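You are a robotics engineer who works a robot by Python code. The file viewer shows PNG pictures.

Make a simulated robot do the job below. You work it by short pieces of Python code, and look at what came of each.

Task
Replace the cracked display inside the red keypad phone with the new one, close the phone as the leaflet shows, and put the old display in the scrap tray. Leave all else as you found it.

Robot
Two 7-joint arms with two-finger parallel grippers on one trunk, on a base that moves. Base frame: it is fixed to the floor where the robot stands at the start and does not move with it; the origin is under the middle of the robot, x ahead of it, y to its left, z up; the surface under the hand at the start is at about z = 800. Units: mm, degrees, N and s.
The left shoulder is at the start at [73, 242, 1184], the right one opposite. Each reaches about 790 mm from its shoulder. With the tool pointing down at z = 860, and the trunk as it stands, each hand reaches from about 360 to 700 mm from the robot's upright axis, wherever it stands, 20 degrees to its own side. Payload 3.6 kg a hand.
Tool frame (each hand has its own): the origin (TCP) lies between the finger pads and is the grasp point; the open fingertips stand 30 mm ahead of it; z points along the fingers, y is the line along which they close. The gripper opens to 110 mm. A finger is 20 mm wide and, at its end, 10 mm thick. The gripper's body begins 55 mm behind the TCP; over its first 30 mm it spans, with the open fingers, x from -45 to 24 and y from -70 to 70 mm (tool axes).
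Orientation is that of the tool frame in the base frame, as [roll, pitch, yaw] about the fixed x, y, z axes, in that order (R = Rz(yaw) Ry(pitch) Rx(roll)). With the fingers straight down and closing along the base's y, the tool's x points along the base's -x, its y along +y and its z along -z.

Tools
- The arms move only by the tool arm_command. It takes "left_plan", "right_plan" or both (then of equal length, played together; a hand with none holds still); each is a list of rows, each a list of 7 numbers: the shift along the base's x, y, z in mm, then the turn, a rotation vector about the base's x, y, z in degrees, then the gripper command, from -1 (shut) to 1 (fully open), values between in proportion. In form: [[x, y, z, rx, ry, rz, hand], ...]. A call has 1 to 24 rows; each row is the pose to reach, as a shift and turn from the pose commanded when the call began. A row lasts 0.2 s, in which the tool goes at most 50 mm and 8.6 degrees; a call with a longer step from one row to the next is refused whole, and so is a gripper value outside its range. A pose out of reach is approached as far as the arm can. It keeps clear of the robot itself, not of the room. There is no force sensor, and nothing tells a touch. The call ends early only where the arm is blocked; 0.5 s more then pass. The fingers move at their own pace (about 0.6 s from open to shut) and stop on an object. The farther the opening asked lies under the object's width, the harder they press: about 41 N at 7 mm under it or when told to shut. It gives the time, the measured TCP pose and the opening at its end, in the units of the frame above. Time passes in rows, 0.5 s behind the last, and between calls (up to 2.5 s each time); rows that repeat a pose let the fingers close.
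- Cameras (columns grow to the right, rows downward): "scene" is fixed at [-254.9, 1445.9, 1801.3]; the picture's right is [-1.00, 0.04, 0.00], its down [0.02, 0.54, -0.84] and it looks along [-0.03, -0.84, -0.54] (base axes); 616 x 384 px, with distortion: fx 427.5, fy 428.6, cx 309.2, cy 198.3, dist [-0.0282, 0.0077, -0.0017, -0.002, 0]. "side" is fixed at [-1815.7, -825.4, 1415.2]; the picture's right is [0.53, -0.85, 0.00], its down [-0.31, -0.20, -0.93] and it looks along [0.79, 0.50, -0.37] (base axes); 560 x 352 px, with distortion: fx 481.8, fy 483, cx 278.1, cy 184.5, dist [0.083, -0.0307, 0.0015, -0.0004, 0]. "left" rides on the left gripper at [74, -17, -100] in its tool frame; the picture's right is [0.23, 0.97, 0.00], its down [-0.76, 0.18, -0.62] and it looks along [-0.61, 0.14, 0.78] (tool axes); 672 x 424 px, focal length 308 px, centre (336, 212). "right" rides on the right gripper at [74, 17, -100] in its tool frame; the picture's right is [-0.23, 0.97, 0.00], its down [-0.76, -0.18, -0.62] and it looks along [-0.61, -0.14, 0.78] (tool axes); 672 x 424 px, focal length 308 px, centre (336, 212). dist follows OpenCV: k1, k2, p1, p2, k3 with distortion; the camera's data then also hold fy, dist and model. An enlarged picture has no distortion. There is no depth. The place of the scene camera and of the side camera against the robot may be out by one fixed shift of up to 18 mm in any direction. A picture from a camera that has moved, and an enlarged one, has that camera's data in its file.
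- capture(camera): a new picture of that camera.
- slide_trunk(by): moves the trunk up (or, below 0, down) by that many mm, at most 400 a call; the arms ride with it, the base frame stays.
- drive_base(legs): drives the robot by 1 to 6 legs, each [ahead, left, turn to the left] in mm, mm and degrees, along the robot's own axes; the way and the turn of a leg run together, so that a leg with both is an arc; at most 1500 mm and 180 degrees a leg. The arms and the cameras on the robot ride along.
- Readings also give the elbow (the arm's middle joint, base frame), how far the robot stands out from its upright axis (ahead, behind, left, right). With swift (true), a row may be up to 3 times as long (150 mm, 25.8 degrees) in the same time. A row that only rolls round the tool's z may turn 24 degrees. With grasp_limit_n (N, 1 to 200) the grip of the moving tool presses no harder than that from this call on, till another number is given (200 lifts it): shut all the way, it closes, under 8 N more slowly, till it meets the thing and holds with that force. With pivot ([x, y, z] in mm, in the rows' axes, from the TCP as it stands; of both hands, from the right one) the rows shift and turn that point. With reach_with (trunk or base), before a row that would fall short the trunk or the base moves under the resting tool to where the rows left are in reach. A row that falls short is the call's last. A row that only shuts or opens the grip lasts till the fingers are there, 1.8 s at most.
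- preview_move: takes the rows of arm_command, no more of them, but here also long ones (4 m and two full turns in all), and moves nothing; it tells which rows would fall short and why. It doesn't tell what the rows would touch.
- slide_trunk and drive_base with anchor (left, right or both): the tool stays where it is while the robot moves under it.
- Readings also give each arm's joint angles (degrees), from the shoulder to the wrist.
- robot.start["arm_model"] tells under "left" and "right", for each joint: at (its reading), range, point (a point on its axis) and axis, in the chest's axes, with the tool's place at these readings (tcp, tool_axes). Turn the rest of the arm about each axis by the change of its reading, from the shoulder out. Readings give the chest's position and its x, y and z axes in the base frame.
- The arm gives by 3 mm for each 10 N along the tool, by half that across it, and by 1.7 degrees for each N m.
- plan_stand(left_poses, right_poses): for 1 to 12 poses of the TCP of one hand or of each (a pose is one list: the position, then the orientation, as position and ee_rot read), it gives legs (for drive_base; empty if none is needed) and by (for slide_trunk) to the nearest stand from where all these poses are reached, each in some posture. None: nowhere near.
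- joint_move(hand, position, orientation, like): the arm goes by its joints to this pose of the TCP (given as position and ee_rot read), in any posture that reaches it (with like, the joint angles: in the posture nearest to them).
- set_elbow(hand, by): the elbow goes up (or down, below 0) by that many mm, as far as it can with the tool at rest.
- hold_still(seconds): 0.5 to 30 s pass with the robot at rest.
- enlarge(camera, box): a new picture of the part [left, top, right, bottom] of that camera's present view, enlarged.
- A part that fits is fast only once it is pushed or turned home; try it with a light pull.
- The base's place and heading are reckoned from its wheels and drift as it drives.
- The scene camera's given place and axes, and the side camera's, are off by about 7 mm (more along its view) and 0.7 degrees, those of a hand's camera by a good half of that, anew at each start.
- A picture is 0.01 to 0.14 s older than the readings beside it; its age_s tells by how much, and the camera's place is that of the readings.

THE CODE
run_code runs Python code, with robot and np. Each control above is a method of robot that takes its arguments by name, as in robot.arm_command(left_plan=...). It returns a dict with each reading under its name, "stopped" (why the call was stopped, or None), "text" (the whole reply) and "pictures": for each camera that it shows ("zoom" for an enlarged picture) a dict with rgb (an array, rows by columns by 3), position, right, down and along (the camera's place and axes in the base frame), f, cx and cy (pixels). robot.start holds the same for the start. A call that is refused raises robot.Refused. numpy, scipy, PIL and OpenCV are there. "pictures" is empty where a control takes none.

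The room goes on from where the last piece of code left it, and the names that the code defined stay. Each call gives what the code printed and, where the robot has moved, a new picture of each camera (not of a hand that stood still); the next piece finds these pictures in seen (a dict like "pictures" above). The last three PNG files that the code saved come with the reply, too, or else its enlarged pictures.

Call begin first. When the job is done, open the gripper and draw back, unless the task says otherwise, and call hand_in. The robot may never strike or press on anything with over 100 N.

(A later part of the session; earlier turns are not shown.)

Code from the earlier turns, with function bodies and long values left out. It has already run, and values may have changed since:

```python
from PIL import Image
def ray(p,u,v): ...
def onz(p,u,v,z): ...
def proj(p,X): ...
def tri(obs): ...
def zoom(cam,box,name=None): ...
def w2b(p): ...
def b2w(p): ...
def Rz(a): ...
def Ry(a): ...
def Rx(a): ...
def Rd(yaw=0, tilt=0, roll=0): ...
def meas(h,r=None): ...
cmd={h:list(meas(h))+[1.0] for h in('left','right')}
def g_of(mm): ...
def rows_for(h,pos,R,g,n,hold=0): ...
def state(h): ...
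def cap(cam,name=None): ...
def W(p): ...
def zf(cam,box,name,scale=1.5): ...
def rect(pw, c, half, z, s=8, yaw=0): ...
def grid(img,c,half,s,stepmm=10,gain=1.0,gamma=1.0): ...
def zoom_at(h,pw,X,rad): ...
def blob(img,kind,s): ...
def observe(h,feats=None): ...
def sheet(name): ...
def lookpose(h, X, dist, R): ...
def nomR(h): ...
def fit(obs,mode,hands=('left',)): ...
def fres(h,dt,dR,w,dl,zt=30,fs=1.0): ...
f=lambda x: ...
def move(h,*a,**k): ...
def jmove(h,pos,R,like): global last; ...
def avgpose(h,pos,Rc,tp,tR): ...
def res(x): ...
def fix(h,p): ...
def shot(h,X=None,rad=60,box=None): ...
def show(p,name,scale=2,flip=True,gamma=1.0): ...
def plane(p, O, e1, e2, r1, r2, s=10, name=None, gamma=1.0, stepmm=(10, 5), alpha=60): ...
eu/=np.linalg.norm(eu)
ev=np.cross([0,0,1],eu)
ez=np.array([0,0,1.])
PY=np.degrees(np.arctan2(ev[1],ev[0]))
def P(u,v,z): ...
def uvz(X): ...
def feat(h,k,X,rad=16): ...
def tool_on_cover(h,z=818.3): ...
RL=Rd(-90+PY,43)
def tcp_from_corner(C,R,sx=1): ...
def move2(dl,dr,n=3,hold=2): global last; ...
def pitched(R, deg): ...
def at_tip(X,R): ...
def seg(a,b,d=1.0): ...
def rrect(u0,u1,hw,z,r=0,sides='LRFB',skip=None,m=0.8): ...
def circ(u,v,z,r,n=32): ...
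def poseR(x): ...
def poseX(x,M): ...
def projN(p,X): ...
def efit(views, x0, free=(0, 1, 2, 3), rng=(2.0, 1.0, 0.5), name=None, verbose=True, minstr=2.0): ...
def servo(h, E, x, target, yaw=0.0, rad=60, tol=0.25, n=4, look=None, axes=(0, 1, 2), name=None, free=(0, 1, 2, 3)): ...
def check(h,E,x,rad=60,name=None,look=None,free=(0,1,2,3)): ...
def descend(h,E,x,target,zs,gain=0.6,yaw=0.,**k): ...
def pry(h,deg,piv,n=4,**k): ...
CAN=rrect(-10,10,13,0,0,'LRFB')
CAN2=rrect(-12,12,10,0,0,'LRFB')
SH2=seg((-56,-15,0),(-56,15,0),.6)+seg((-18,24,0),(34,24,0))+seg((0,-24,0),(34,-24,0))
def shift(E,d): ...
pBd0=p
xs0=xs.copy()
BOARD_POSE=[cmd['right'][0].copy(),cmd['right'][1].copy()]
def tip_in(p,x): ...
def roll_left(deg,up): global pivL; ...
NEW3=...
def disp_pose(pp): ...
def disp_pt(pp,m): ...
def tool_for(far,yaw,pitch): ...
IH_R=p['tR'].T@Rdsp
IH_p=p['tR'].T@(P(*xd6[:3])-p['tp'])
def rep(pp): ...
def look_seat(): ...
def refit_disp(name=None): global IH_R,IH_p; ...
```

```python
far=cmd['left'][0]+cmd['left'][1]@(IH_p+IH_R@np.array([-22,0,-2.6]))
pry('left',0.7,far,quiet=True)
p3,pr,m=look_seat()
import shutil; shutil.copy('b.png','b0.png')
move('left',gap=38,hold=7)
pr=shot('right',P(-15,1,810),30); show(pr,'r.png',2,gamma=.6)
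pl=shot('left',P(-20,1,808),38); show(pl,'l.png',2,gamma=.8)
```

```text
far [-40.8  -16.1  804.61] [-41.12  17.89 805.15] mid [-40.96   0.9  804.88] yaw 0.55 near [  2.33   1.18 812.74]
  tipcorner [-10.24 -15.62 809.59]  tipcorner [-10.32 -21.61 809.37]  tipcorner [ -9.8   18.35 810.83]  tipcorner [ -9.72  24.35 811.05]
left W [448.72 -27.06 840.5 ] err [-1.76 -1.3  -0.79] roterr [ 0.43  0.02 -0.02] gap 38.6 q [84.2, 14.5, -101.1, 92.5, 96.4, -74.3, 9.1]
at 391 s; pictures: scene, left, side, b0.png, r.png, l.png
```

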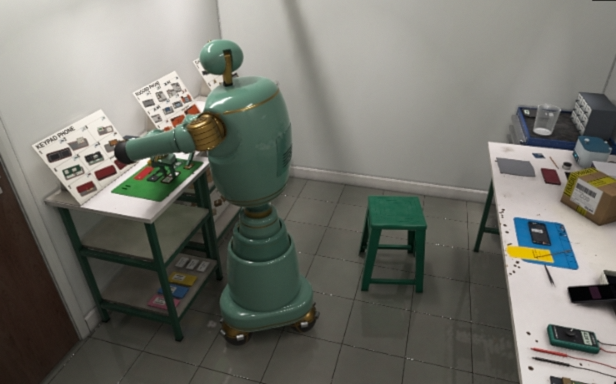

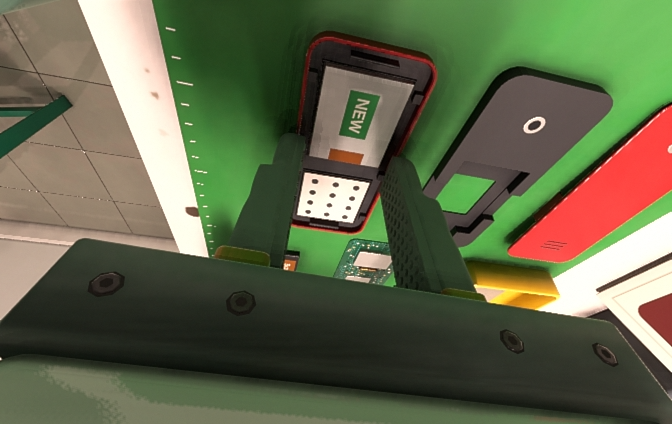

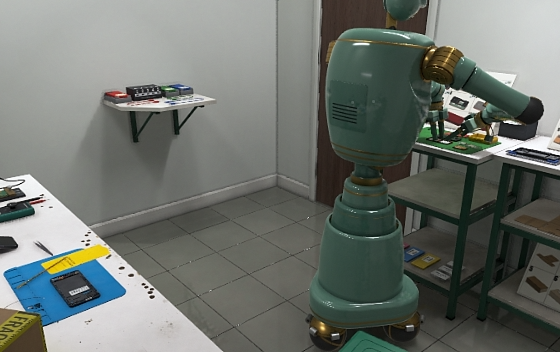

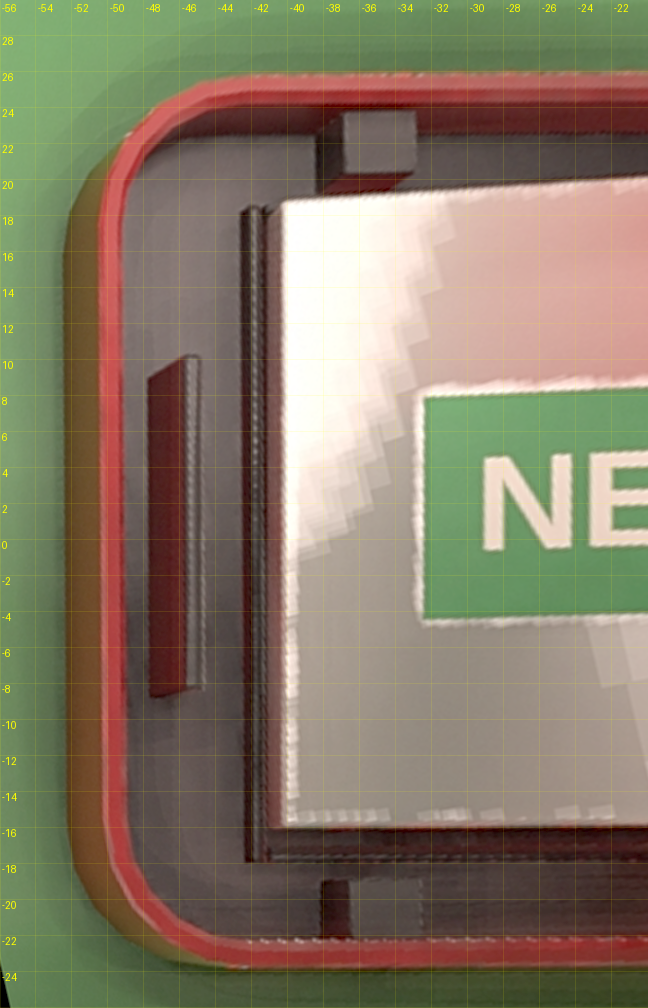

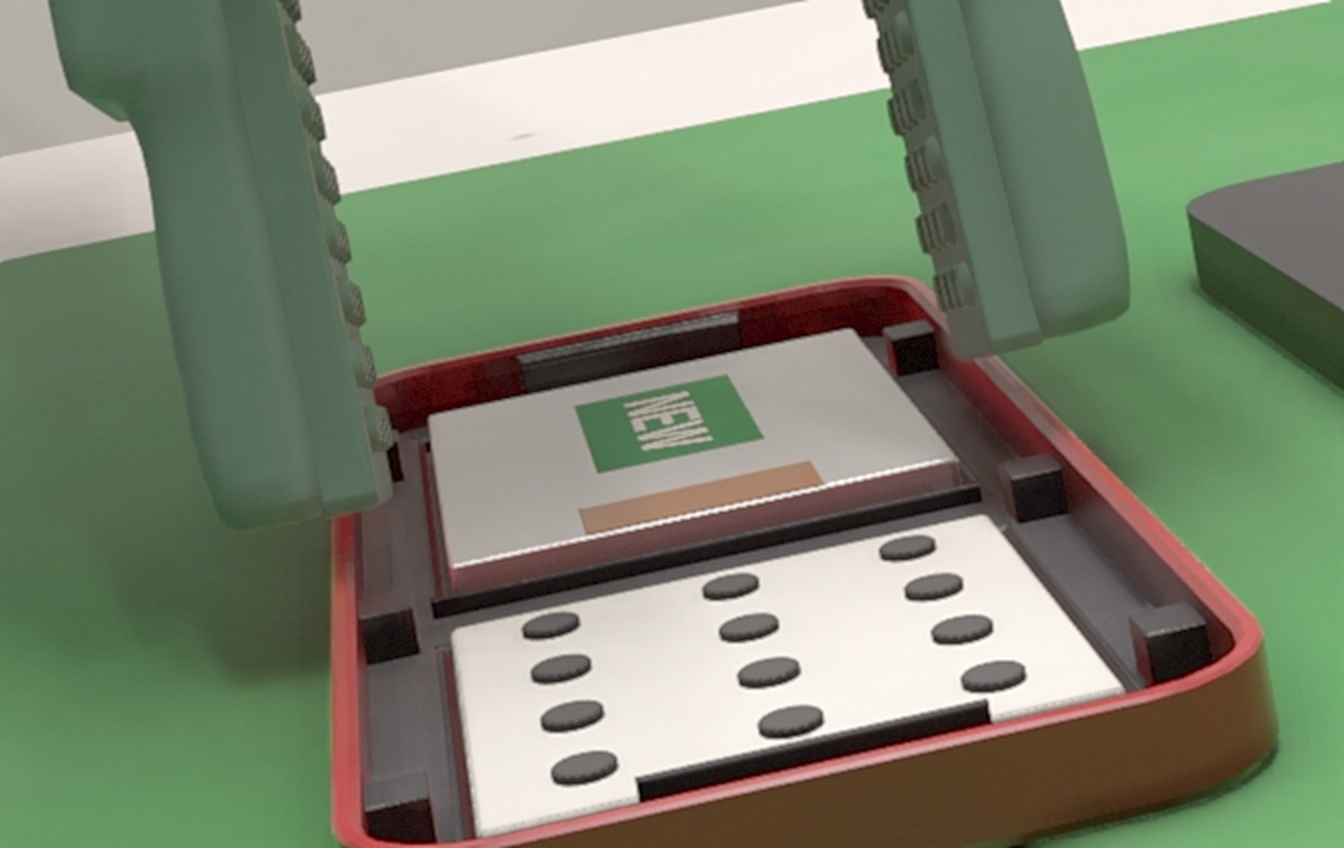

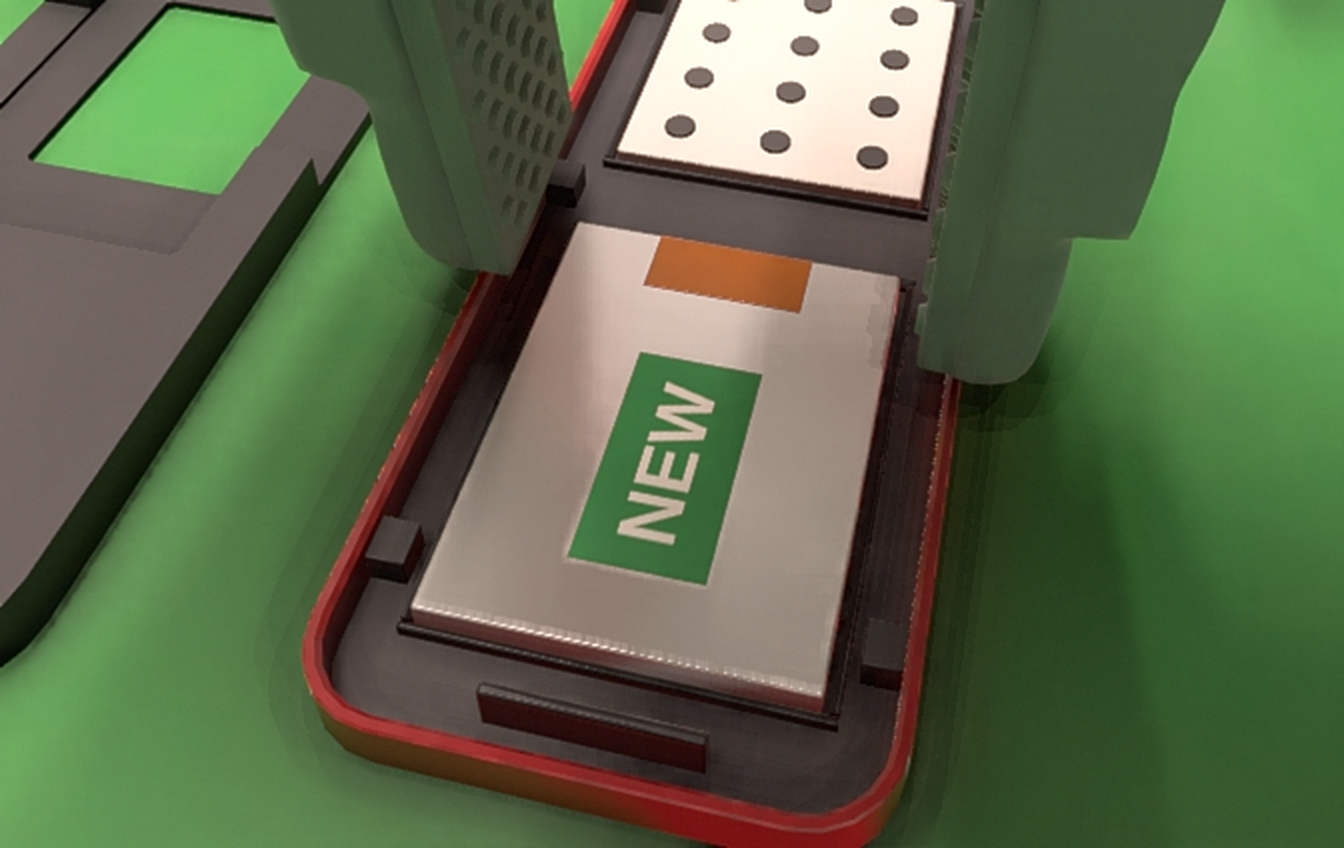

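```python
x=efit([(pl,NEW3)],(-19.2,0.7,807.2,0.3),free=(0,1,2,3),rng=(1.0,.6,.4))
x=efit([(pl,NEW3)],x,free=(0,1,2,3,4,5),rng=(.5,.4))
a=shot('right',P(2,-16,806),9); b=shot('right',P(2,17,806),9); c=shot('left',P(-41,-16,806),9); d=shot('left',P(-41,17,806),9)
def tile(ps,name,gamma=.6):
    ims=[((q['rgb'][::-1,::-1]/255.)**gamma*255).astype(np.uint8) for q in ps]
    rows=[np.hstack(ims[i:i+2]) for i in range(0,len(ims),2)]
    Image.fromarray(np.vstack(rows)).save(name)
tile([a,b,d,c],'a.png')
```

```text
fit [-18.77   0.09 806.47   0.54   0.     0.  ] n 187 / 187 inl 187 med 0.04
fit [-18.73   0.11 806.4    0.43   0.12  -0.29] n 187 / 187 inl 187 med 0.02
at 391 s; pictures: a.png
```

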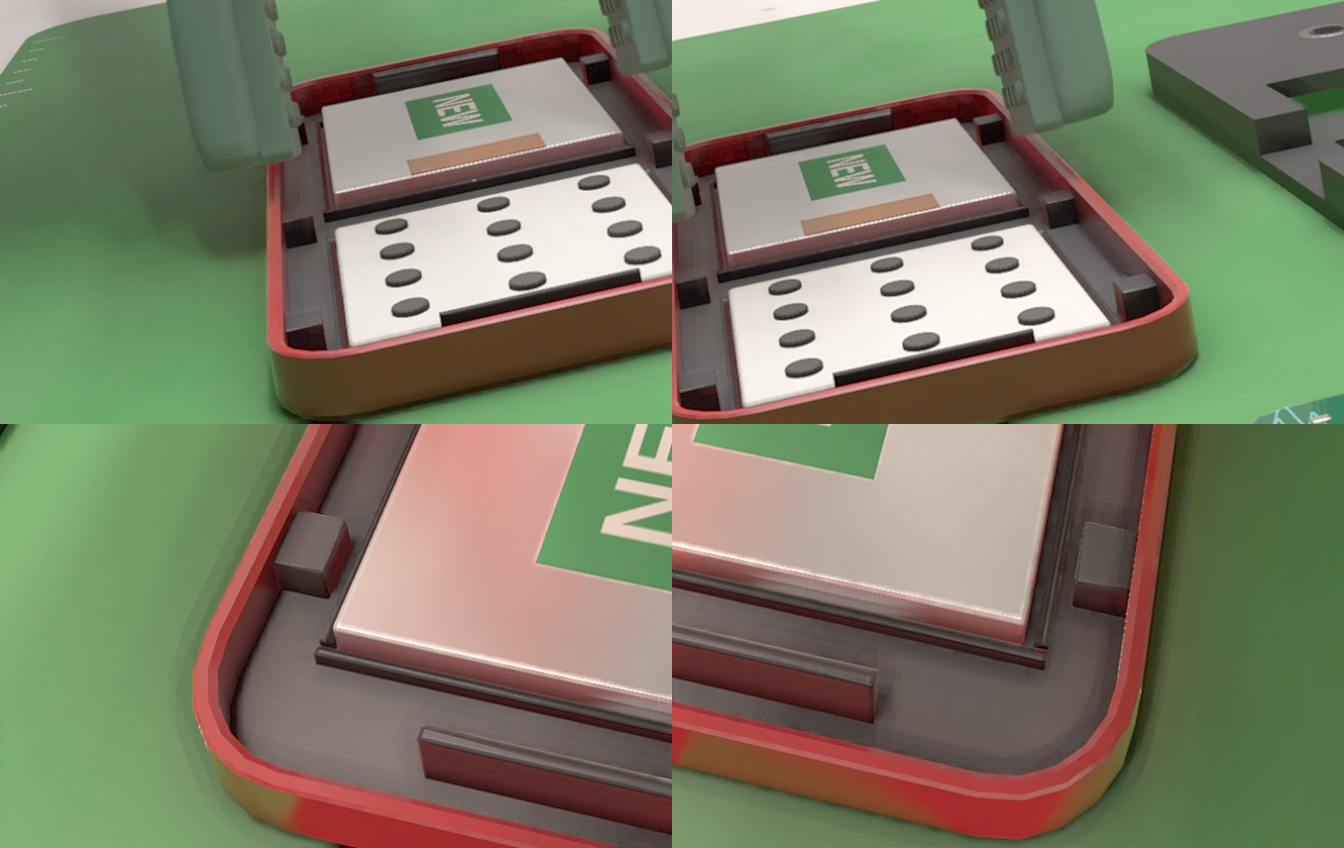

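```python
move('left',d=35*ez,step=12,quiet=True)
move('left',P(-70,1,885),Rd(-90+PY,25),gap=110,quiet=True)
move('left',P(-125,1,862),RL,hold=2)
print(uvz(BOARD_POSE[0]))
move('right',d=30*ez,quiet=True)
move('right',BOARD_POSE[0]+25*ez,BOARD_POSE[1],gap=36,hold=6)
pr=shot('right'); show(pr,'r.png',1.6,gamma=.8)
for n in ['CAN','CAN2']:
    E=globals()[n]; M=np.array([e[0] for e in E]); print(n,len(M),M.min(0),M.max(0))
print(xs0)
```

```text
left W [453.83  91.2  862.1 ] err [-0.68 -0.06  0.1 ] roterr [ 0.1  -0.08 -0.25] gap 109.8 q [69.1, 46.2, -84.7, 102.1, 113.2, -53.7, -36.4]
[ 90.   45.  835.7]
right W [ 490.92 -125.23  859.3 ] err [-0.11 -0.1  -1.4 ] roterr [-0.19  0.21 -0.04] gap 61.3 q [84.8, 28.7, -95.5, 93.2, 105.6, -94.6, 6.2]
CAN 104 [-10. -13.   0.] [10. 13.  0.]
CAN2 96 [-12. -10.   0.] [12. 10.  0.]
[  0.32   1.86 809.34   0.27   0.     0.  ]
at 398 s; pictures: scene, right, left, side, r.png
```

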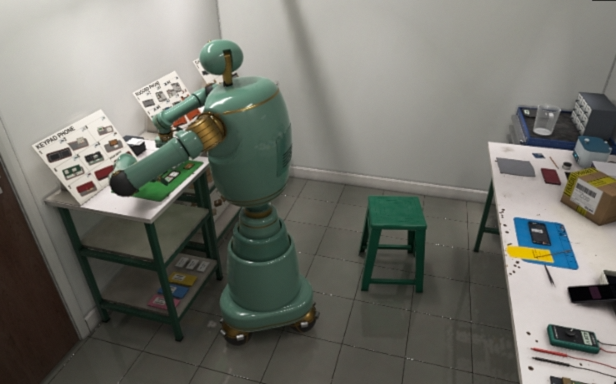

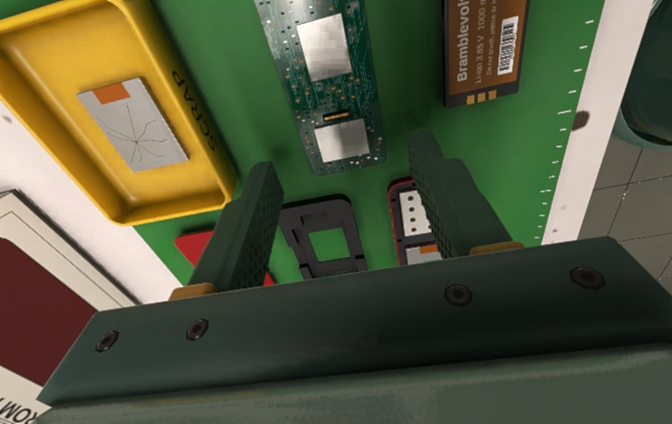

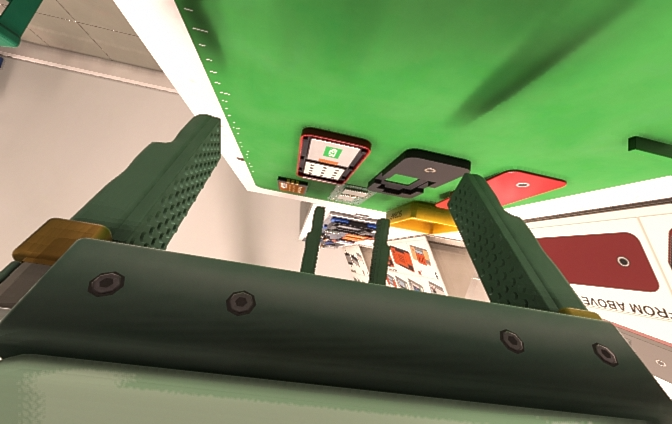

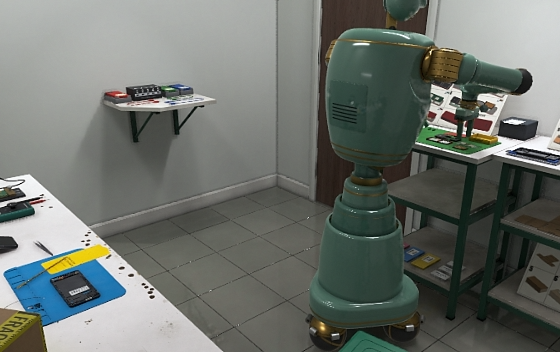

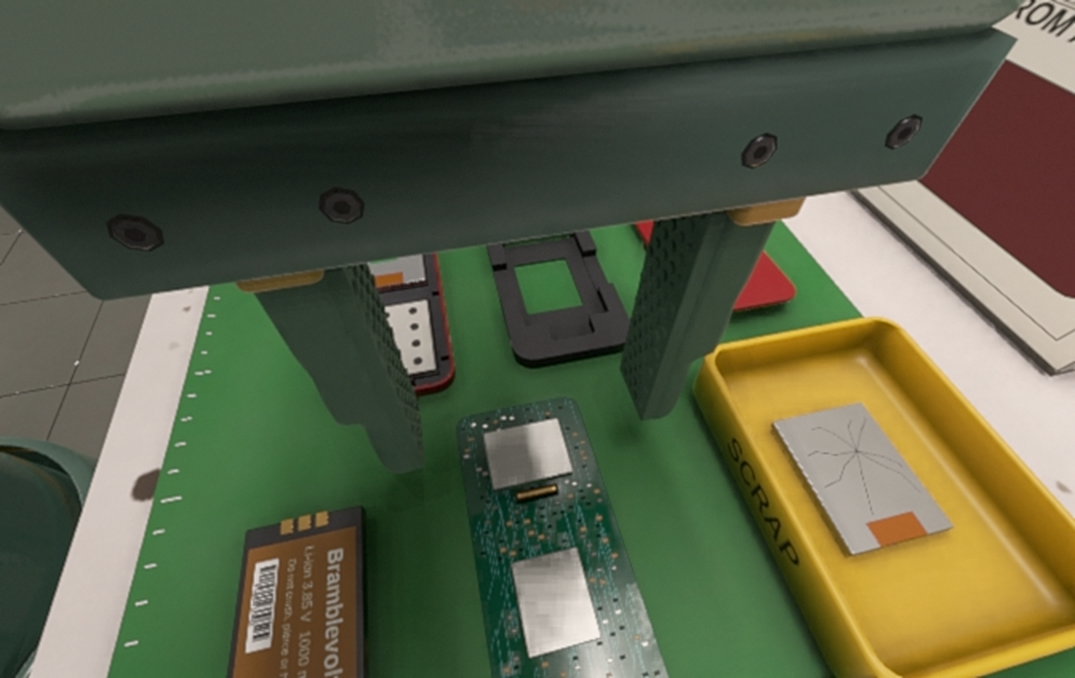

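```python
move('right',gap=36,hold=6)
p=shot('right',P(110,45,805),50)
xc=efit([(p,CAN)],(90,45,807.5,0),name='a.png'); print(tip_in(p,xc))
plane(p,P(0,0,804.0),eu,ev,(62,176),(16,74),s=10,name='b.png',gamma=.7,stepmm=(5,5),alpha=40)
plane(pBd0,P(0,0,808.3),eu,ev,(-60,60),(-28,32),s=10,name='c.png',gamma=.7,stepmm=(5,5),alpha=40)
```

```text
right W [ 490.58 -125.13  859.7 ] err [-0.46  0.   -1.  ] roterr [-0.1   0.1  -0.04] gap 37.3 q [84.8, 28.7, -95.5, 93.4, 105.5, -94.5, 6.3]
fit [ 90.54  43.94 805.99   0.44   0.     0.  ] n 102 / 104 inl 101 med 0.027
[-0.5   0.99 23.85 -0.29  0.05 -0.07]
at 401 s; pictures: scene, right, side, a.png, b.png, c.png
```

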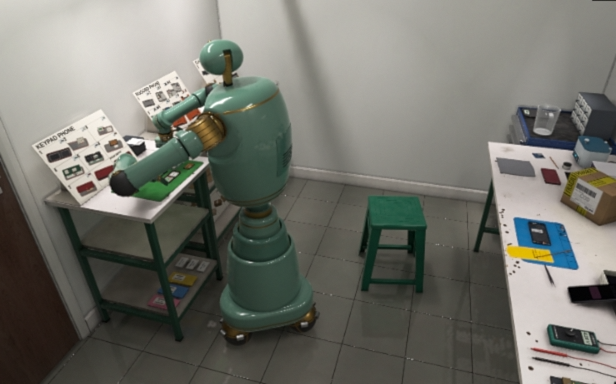

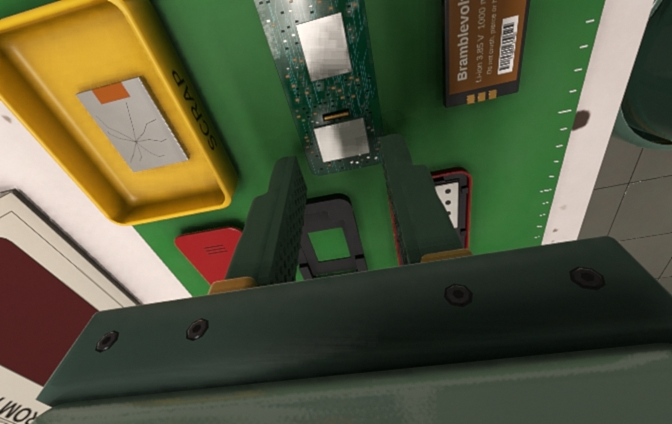

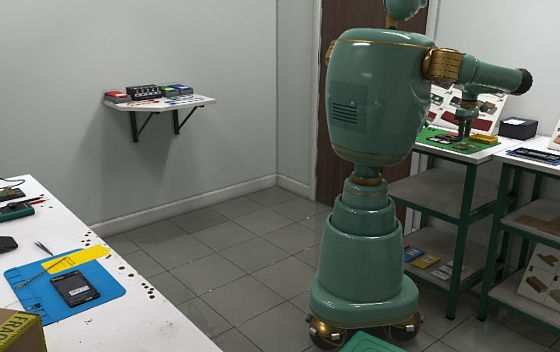

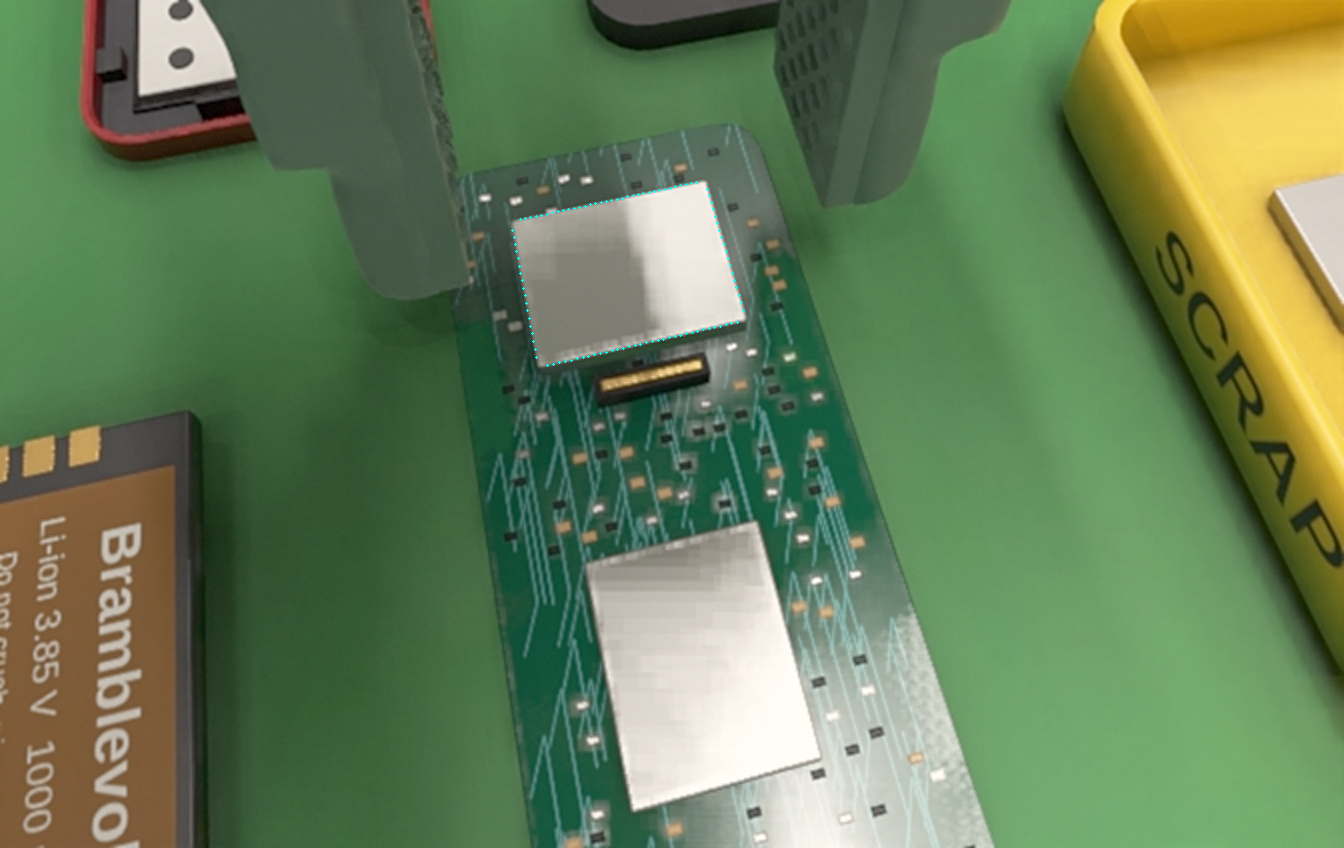

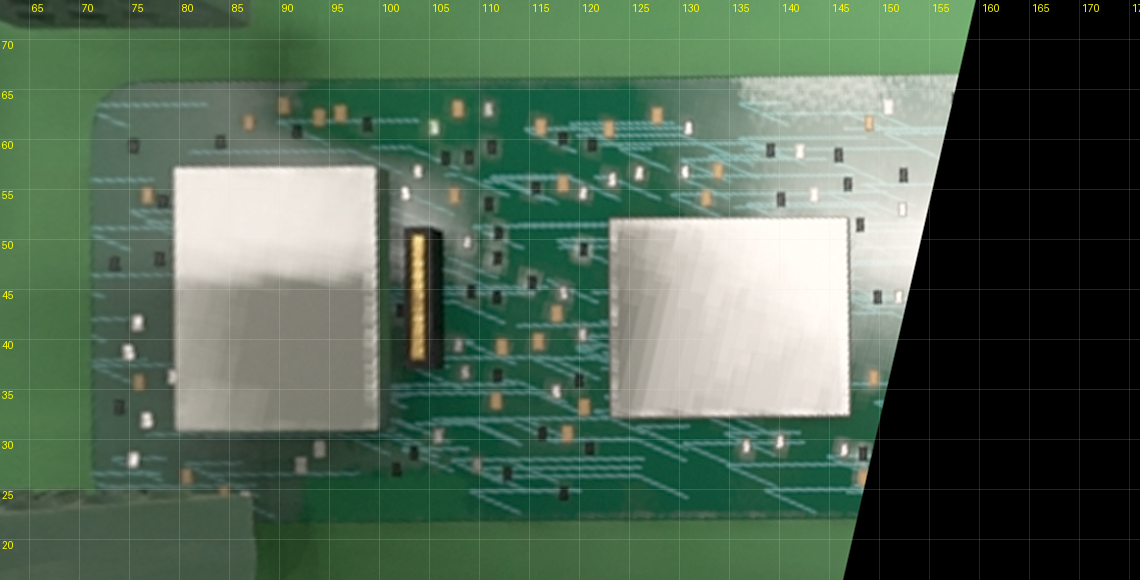

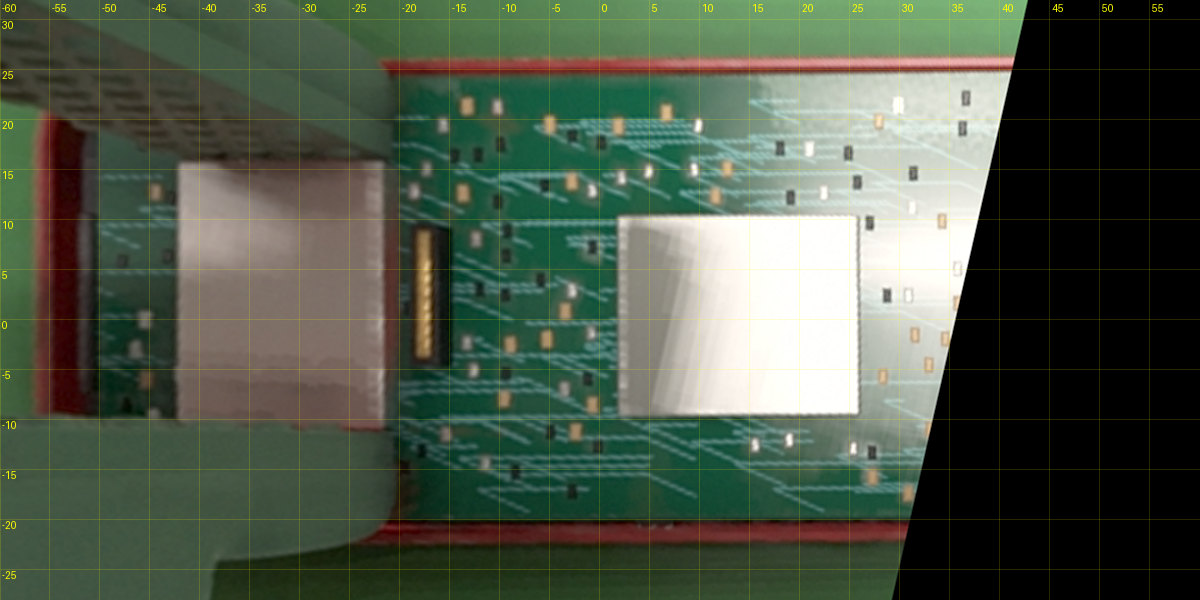

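```python
CANe=[e for e in CAN if abs(e[1][1])>.5]   # the two edges across the board
BRD=CANe+shift(CAN2,(44,-1.8,-2.0)) if False else None
x2=efit([(pBd0,CAN2)],(14.0,0.3,809.8,0.27),name='a.png'); T2ref=tip_in(pBd0,x2); print('ref tip in CAN2',T2ref)
x1=efit([(pBd0,CAN)],(-30,2,811.8,0.27),free=(0,1,2)); print('ref tip in CAN',tip_in(pBd0,x1))
x2n=efit([(p,CAN2)],(134.7,42.3,804.5,0.4)); print('now tip in CAN2',tip_in(p,x2n))
print('shell ref',tip_in(pBd0,xs0))
```

```text
fit [ 13.59   0.55 807.53   0.39   0.     0.  ] n 96 / 96 inl 96 med 0.028
ref tip in CAN2 [-43.56   1.83   1.85  -0.13  -0.07  -0.13]
fit [-29.71   1.99 812.11   0.27   0.     0.  ] n 93 / 104 inl 90 med 0.037
ref tip in CAN [-0.27  0.09 -2.74 -0.   -0.07 -0.13]
fit [134.61  42.38 802.34   0.46   0.     0.  ] n 96 / 96 inl 96 med 0.028
now tip in CAN2 [-44.55   2.9   27.51  -0.31   0.05  -0.07]
shell ref [-30.3    0.36   0.04  -0.01  -0.07  -0.13]
at 401 s; pictures: a.png
```

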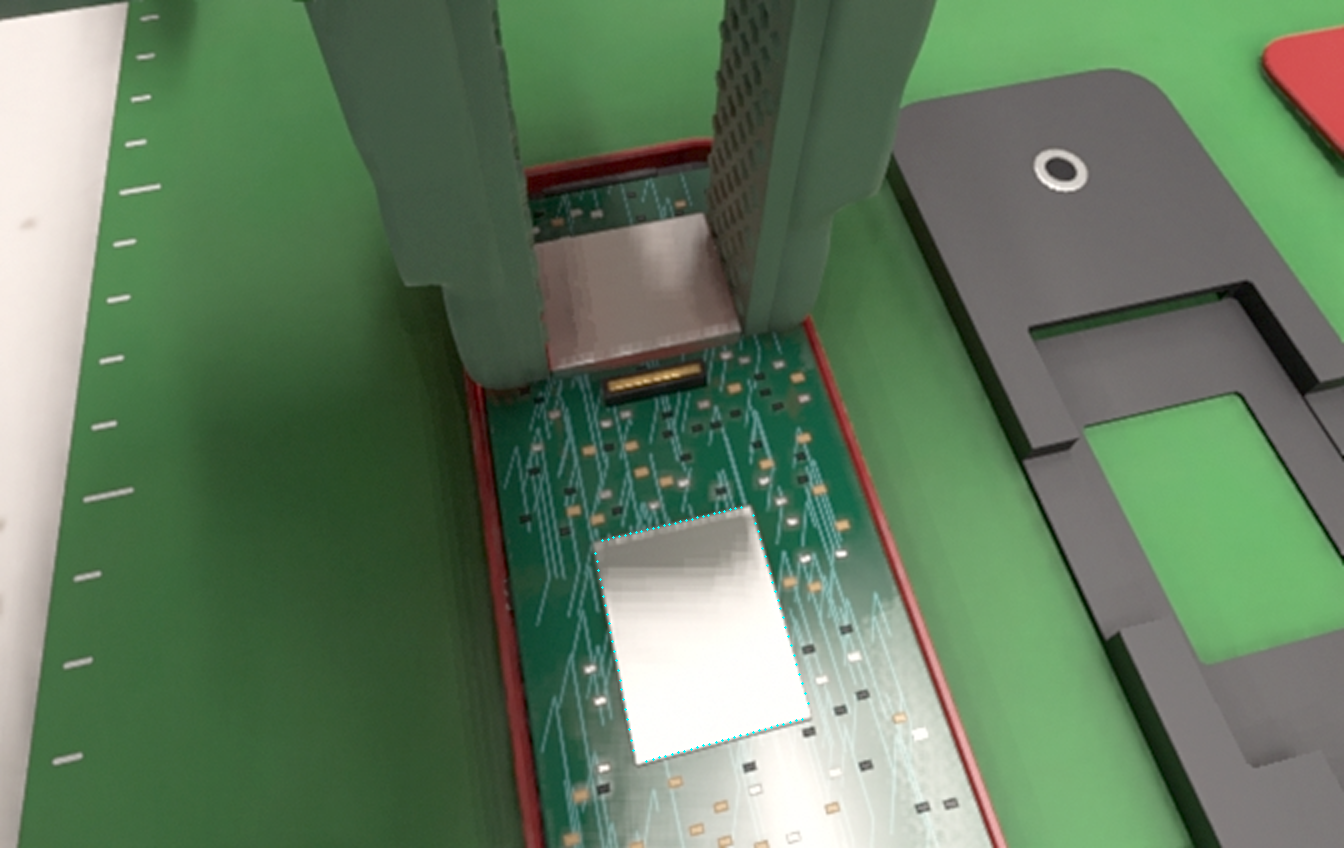

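```python
xx,t,pp=descend('right',CAN2,x2n,(-43.56,1.83),[14,7,4,2.4],yaw=-0.13,rad=50,look=(112,44,805),name='a.png')
print(uvz(cmd['right'][0]), uvz(meas('right')[0]))
pl=shot('left',P(90,44,806),25); show(pl,'l.png',2,gamma=.8)
```

```text
part [134.61  42.36 802.49   0.47   0.     0.  ] tip [-44.56   2.92  27.35  -0.32   0.05  -0.07]
  part [134.47  42.91 802.61   0.51   0.     0.  ] tip [-43.87   1.75  14.73  -0.35   0.03  -0.18]
  part [134.37  42.56 802.24   0.45   0.     0.  ] tip [-44.38   1.56   6.07  -0.32   0.11  -0.15]
  part [134.79  43.19 803.32   0.58   0.     0.  ] tip [-43.82   2.13   4.36   0.1    0.04  -0.2 ]
  part [134.44  42.13 803.05   0.54   0.     0.  ] tip [-43.54   1.56   2.85   0.13   0.07  -0.17]
[ 91.44  44.39 835.59] [ 90.73  43.74 835.4 ]
at 407 s; pictures: scene, right, side, a.png, l.png
```

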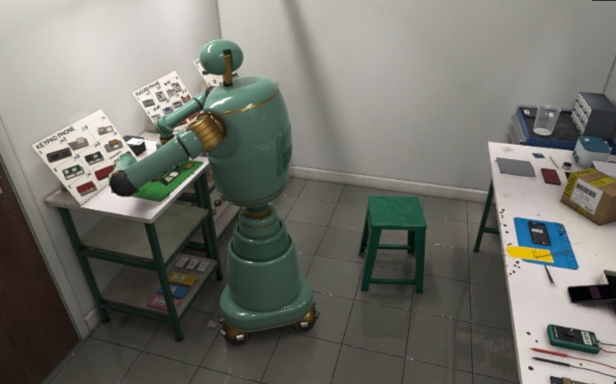

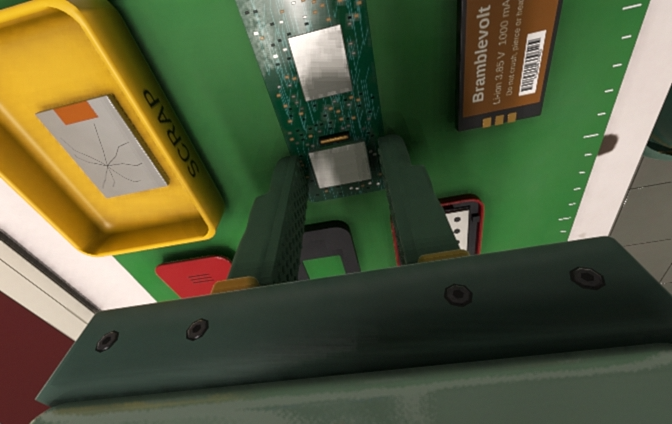

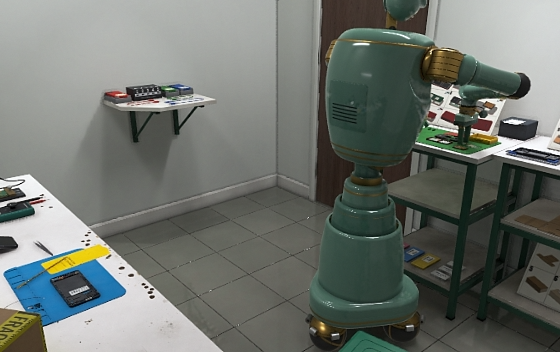

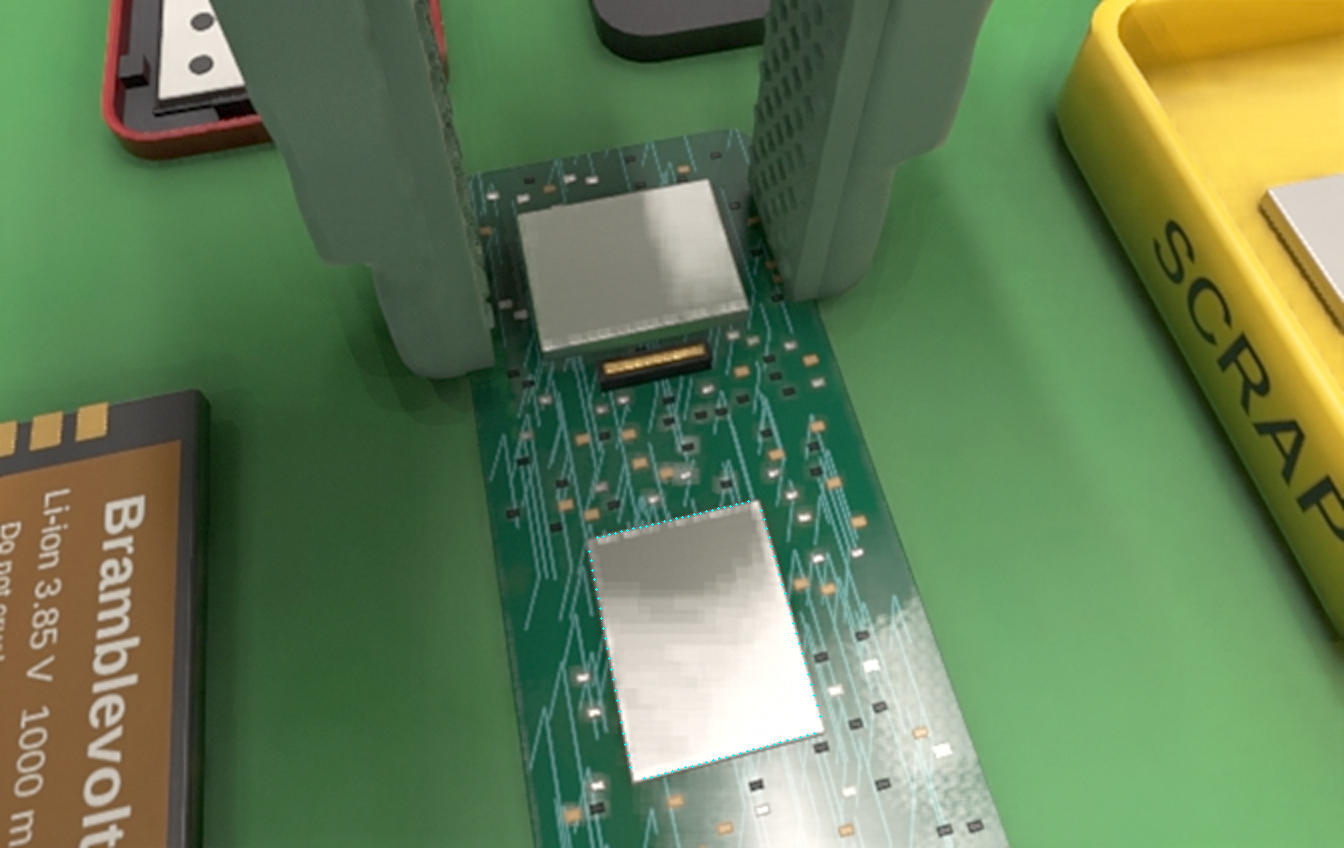

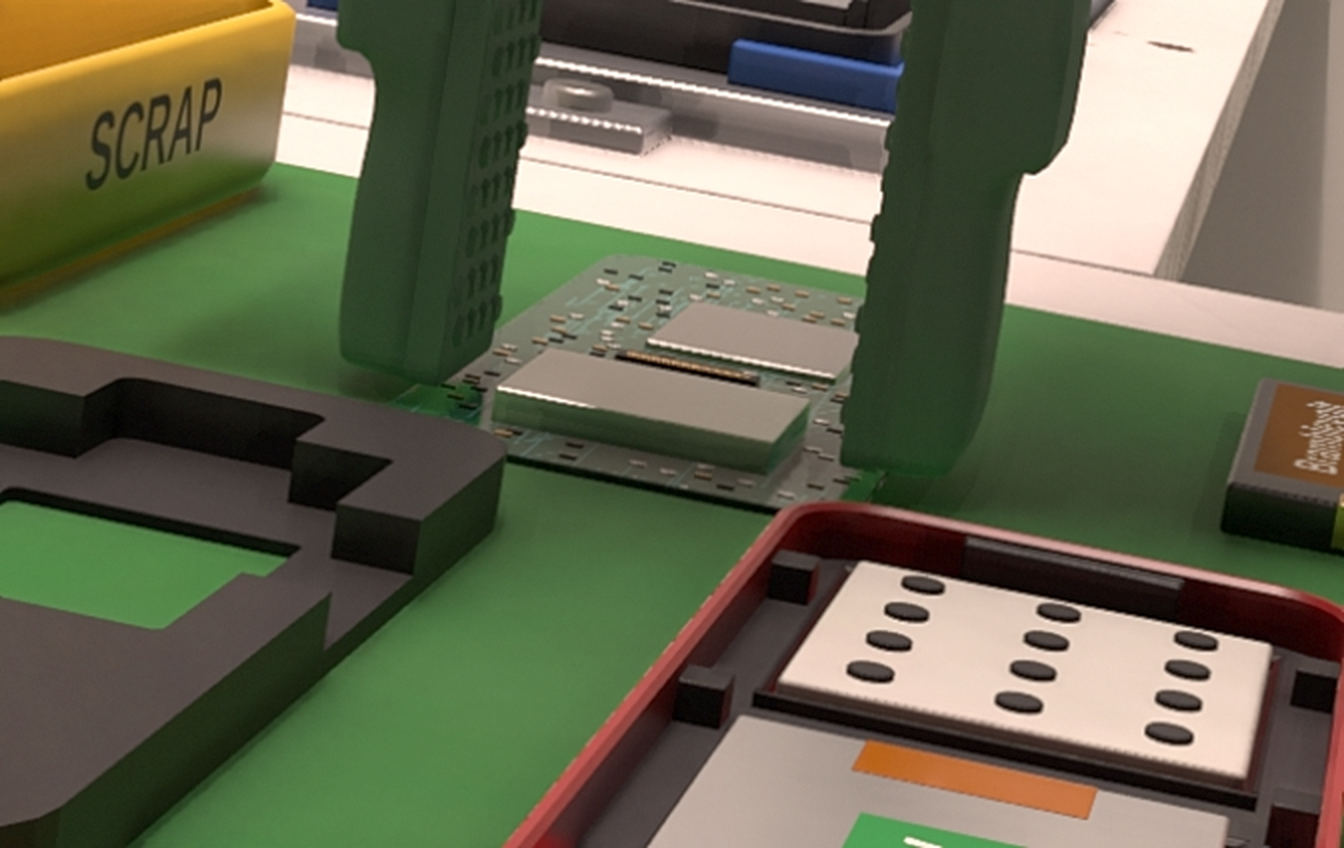

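```python
move('right',d=-0.8*ez,step=.5,hold=2,quiet=True)
xx,t,pp=check('right',CAN2,x2n,rad=50,look=(112,44,805))
move('right',gap=0,hold=8,grasp_limit_n=15)
xx,t,pp=check('right',CAN2,x2n,rad=50,look=(112,44,805))
move('right',d=4*ez,step=1,hold=1,quiet=True)
move('right',d=18*ez,step=5,hold=2)
xx,t,pp=check('right',CAN2,xx+np.array([0,0,22,0,0,0]),rad=50,look=(112,44,827),name='a.png')
pl=shot('left',P(100,44,825),35); show(pl,'l.png',2,gamma=.8)
```

```text
part [134.15  42.89 802.69   0.59   0.     0.  ] tip [-43.47   1.89   2.07   0.13   0.1   -0.2 ]
right W [ 490.35 -125.41  834.  ] err [-0.02  1.13 -0.79] roterr [-0.    0.   -0.06] gap 25.3 q [81.8, 28.1, -95.7, 91.4, 101.9, -92.0, 4.4]
  part [134.81  43.07 802.67   0.57   0.     0.  ] tip [-44.31   1.86   2.07  -0.27  -0.03   0.03]
right W [ 489.31 -126.07  856.6 ] err [-1.07  0.48 -0.19] roterr [-0.    0.   -0.26] gap 25.3 q [84.2, 29.1, -95.4, 93.6, 104.7, -94.1, 6.0]
  part [135.45  42.66 825.33   0.46   0.     0.  ] tip [-44.31   1.84   2.07  -0.26  -0.07   0.01]
at 413 s; pictures: scene, right, side, a.png, l.png
```

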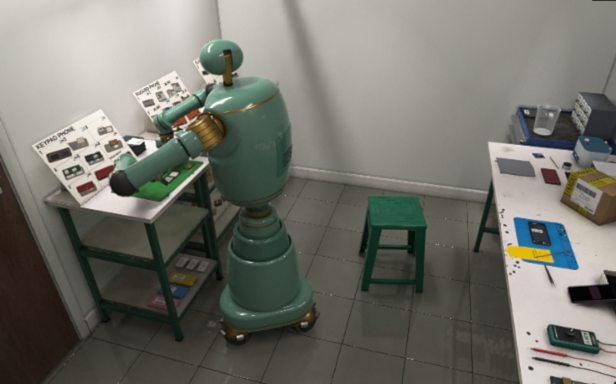

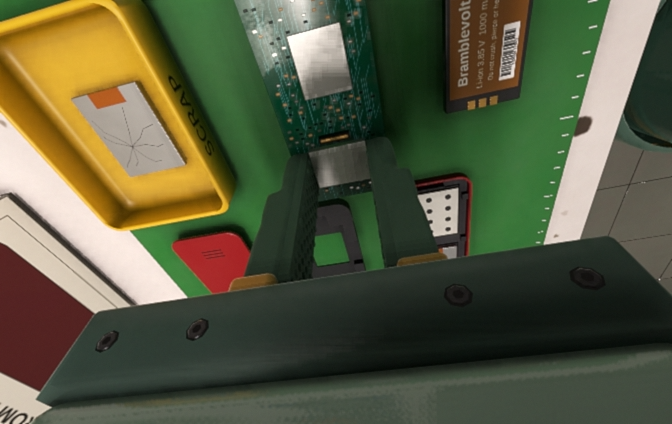

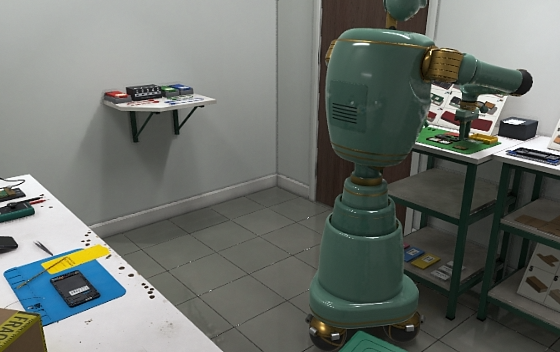

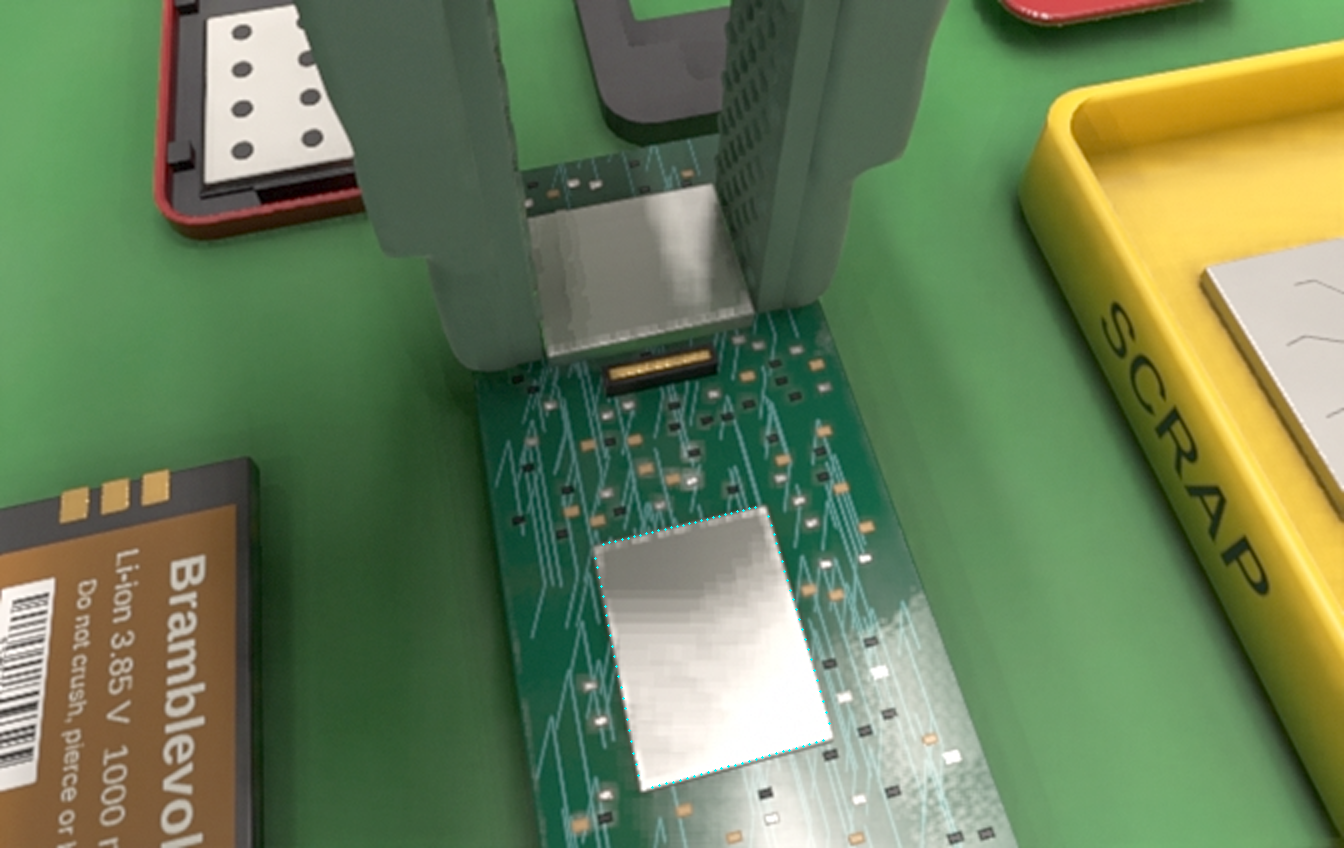

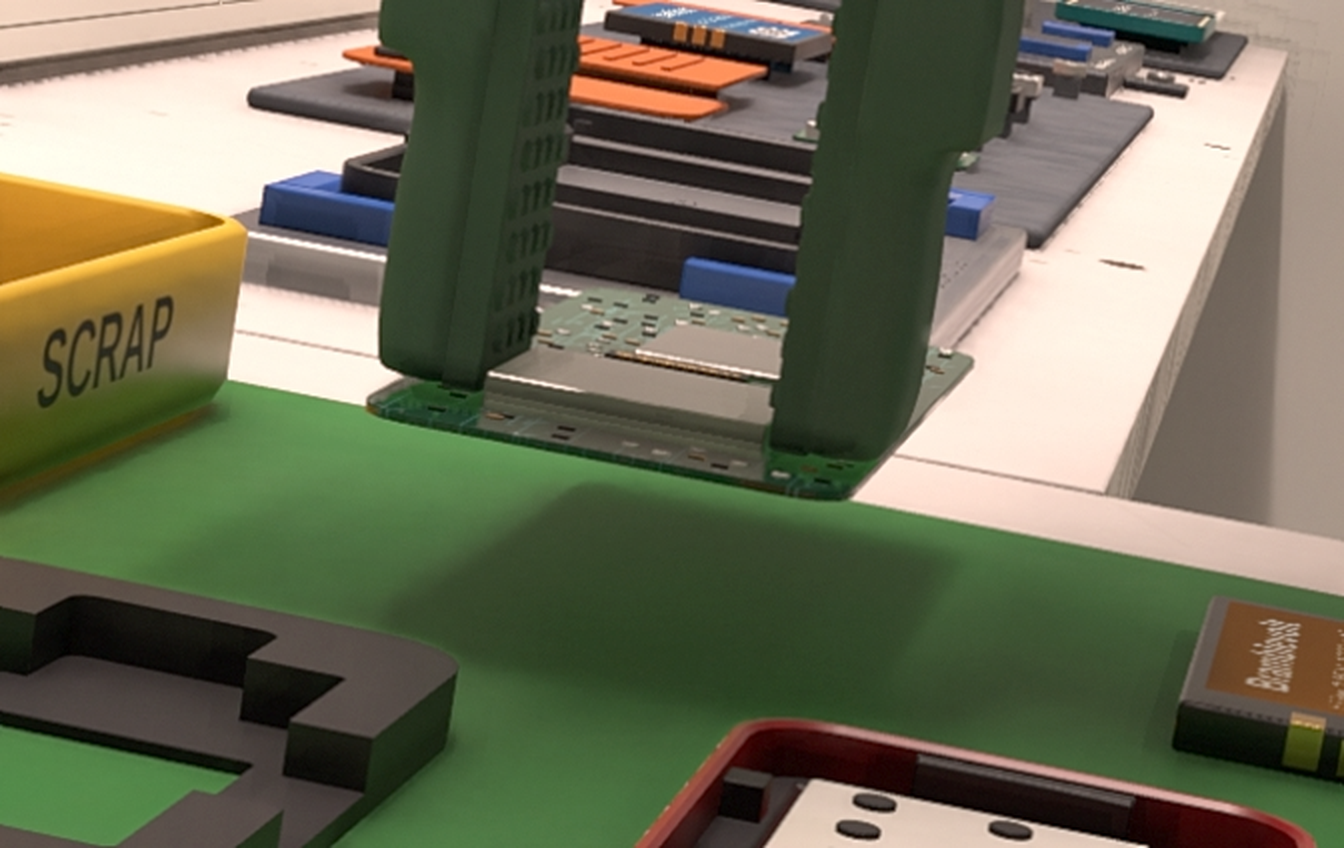

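```python
BIN=t.copy()
move('right',P(-27,42,860),step=25,hold=3)
p=shot('right',P(-5,1,809),60)
xs=efit([(p,SH2)],(3.8,1.0,809.3,0.4),name='a.png'); print(tip_in(p,xs))
plane(p,P(0,0,808.7),eu,ev,(-62,70),(-32,36),s=9,name='b.png',gamma=.7,stepmm=(5,5),alpha=40)
```

```text
right W [490.57  -8.94 860.4 ] err [-1.52 -0.85  0.4 ] roterr [-0.    0.   -0.26] gap 25.3 q [84.7, 9.2, -95.6, 79.7, 106.8, -95.9, 12.5]
fit [  6.19   1.51 813.51   0.41   0.     0.  ] n 88 / 136 inl 79 med 0.044
[-32.94  39.84  16.66  -0.21  -0.01   0.  ]
at 415 s; pictures: scene, right, side, a.png, b.png
```

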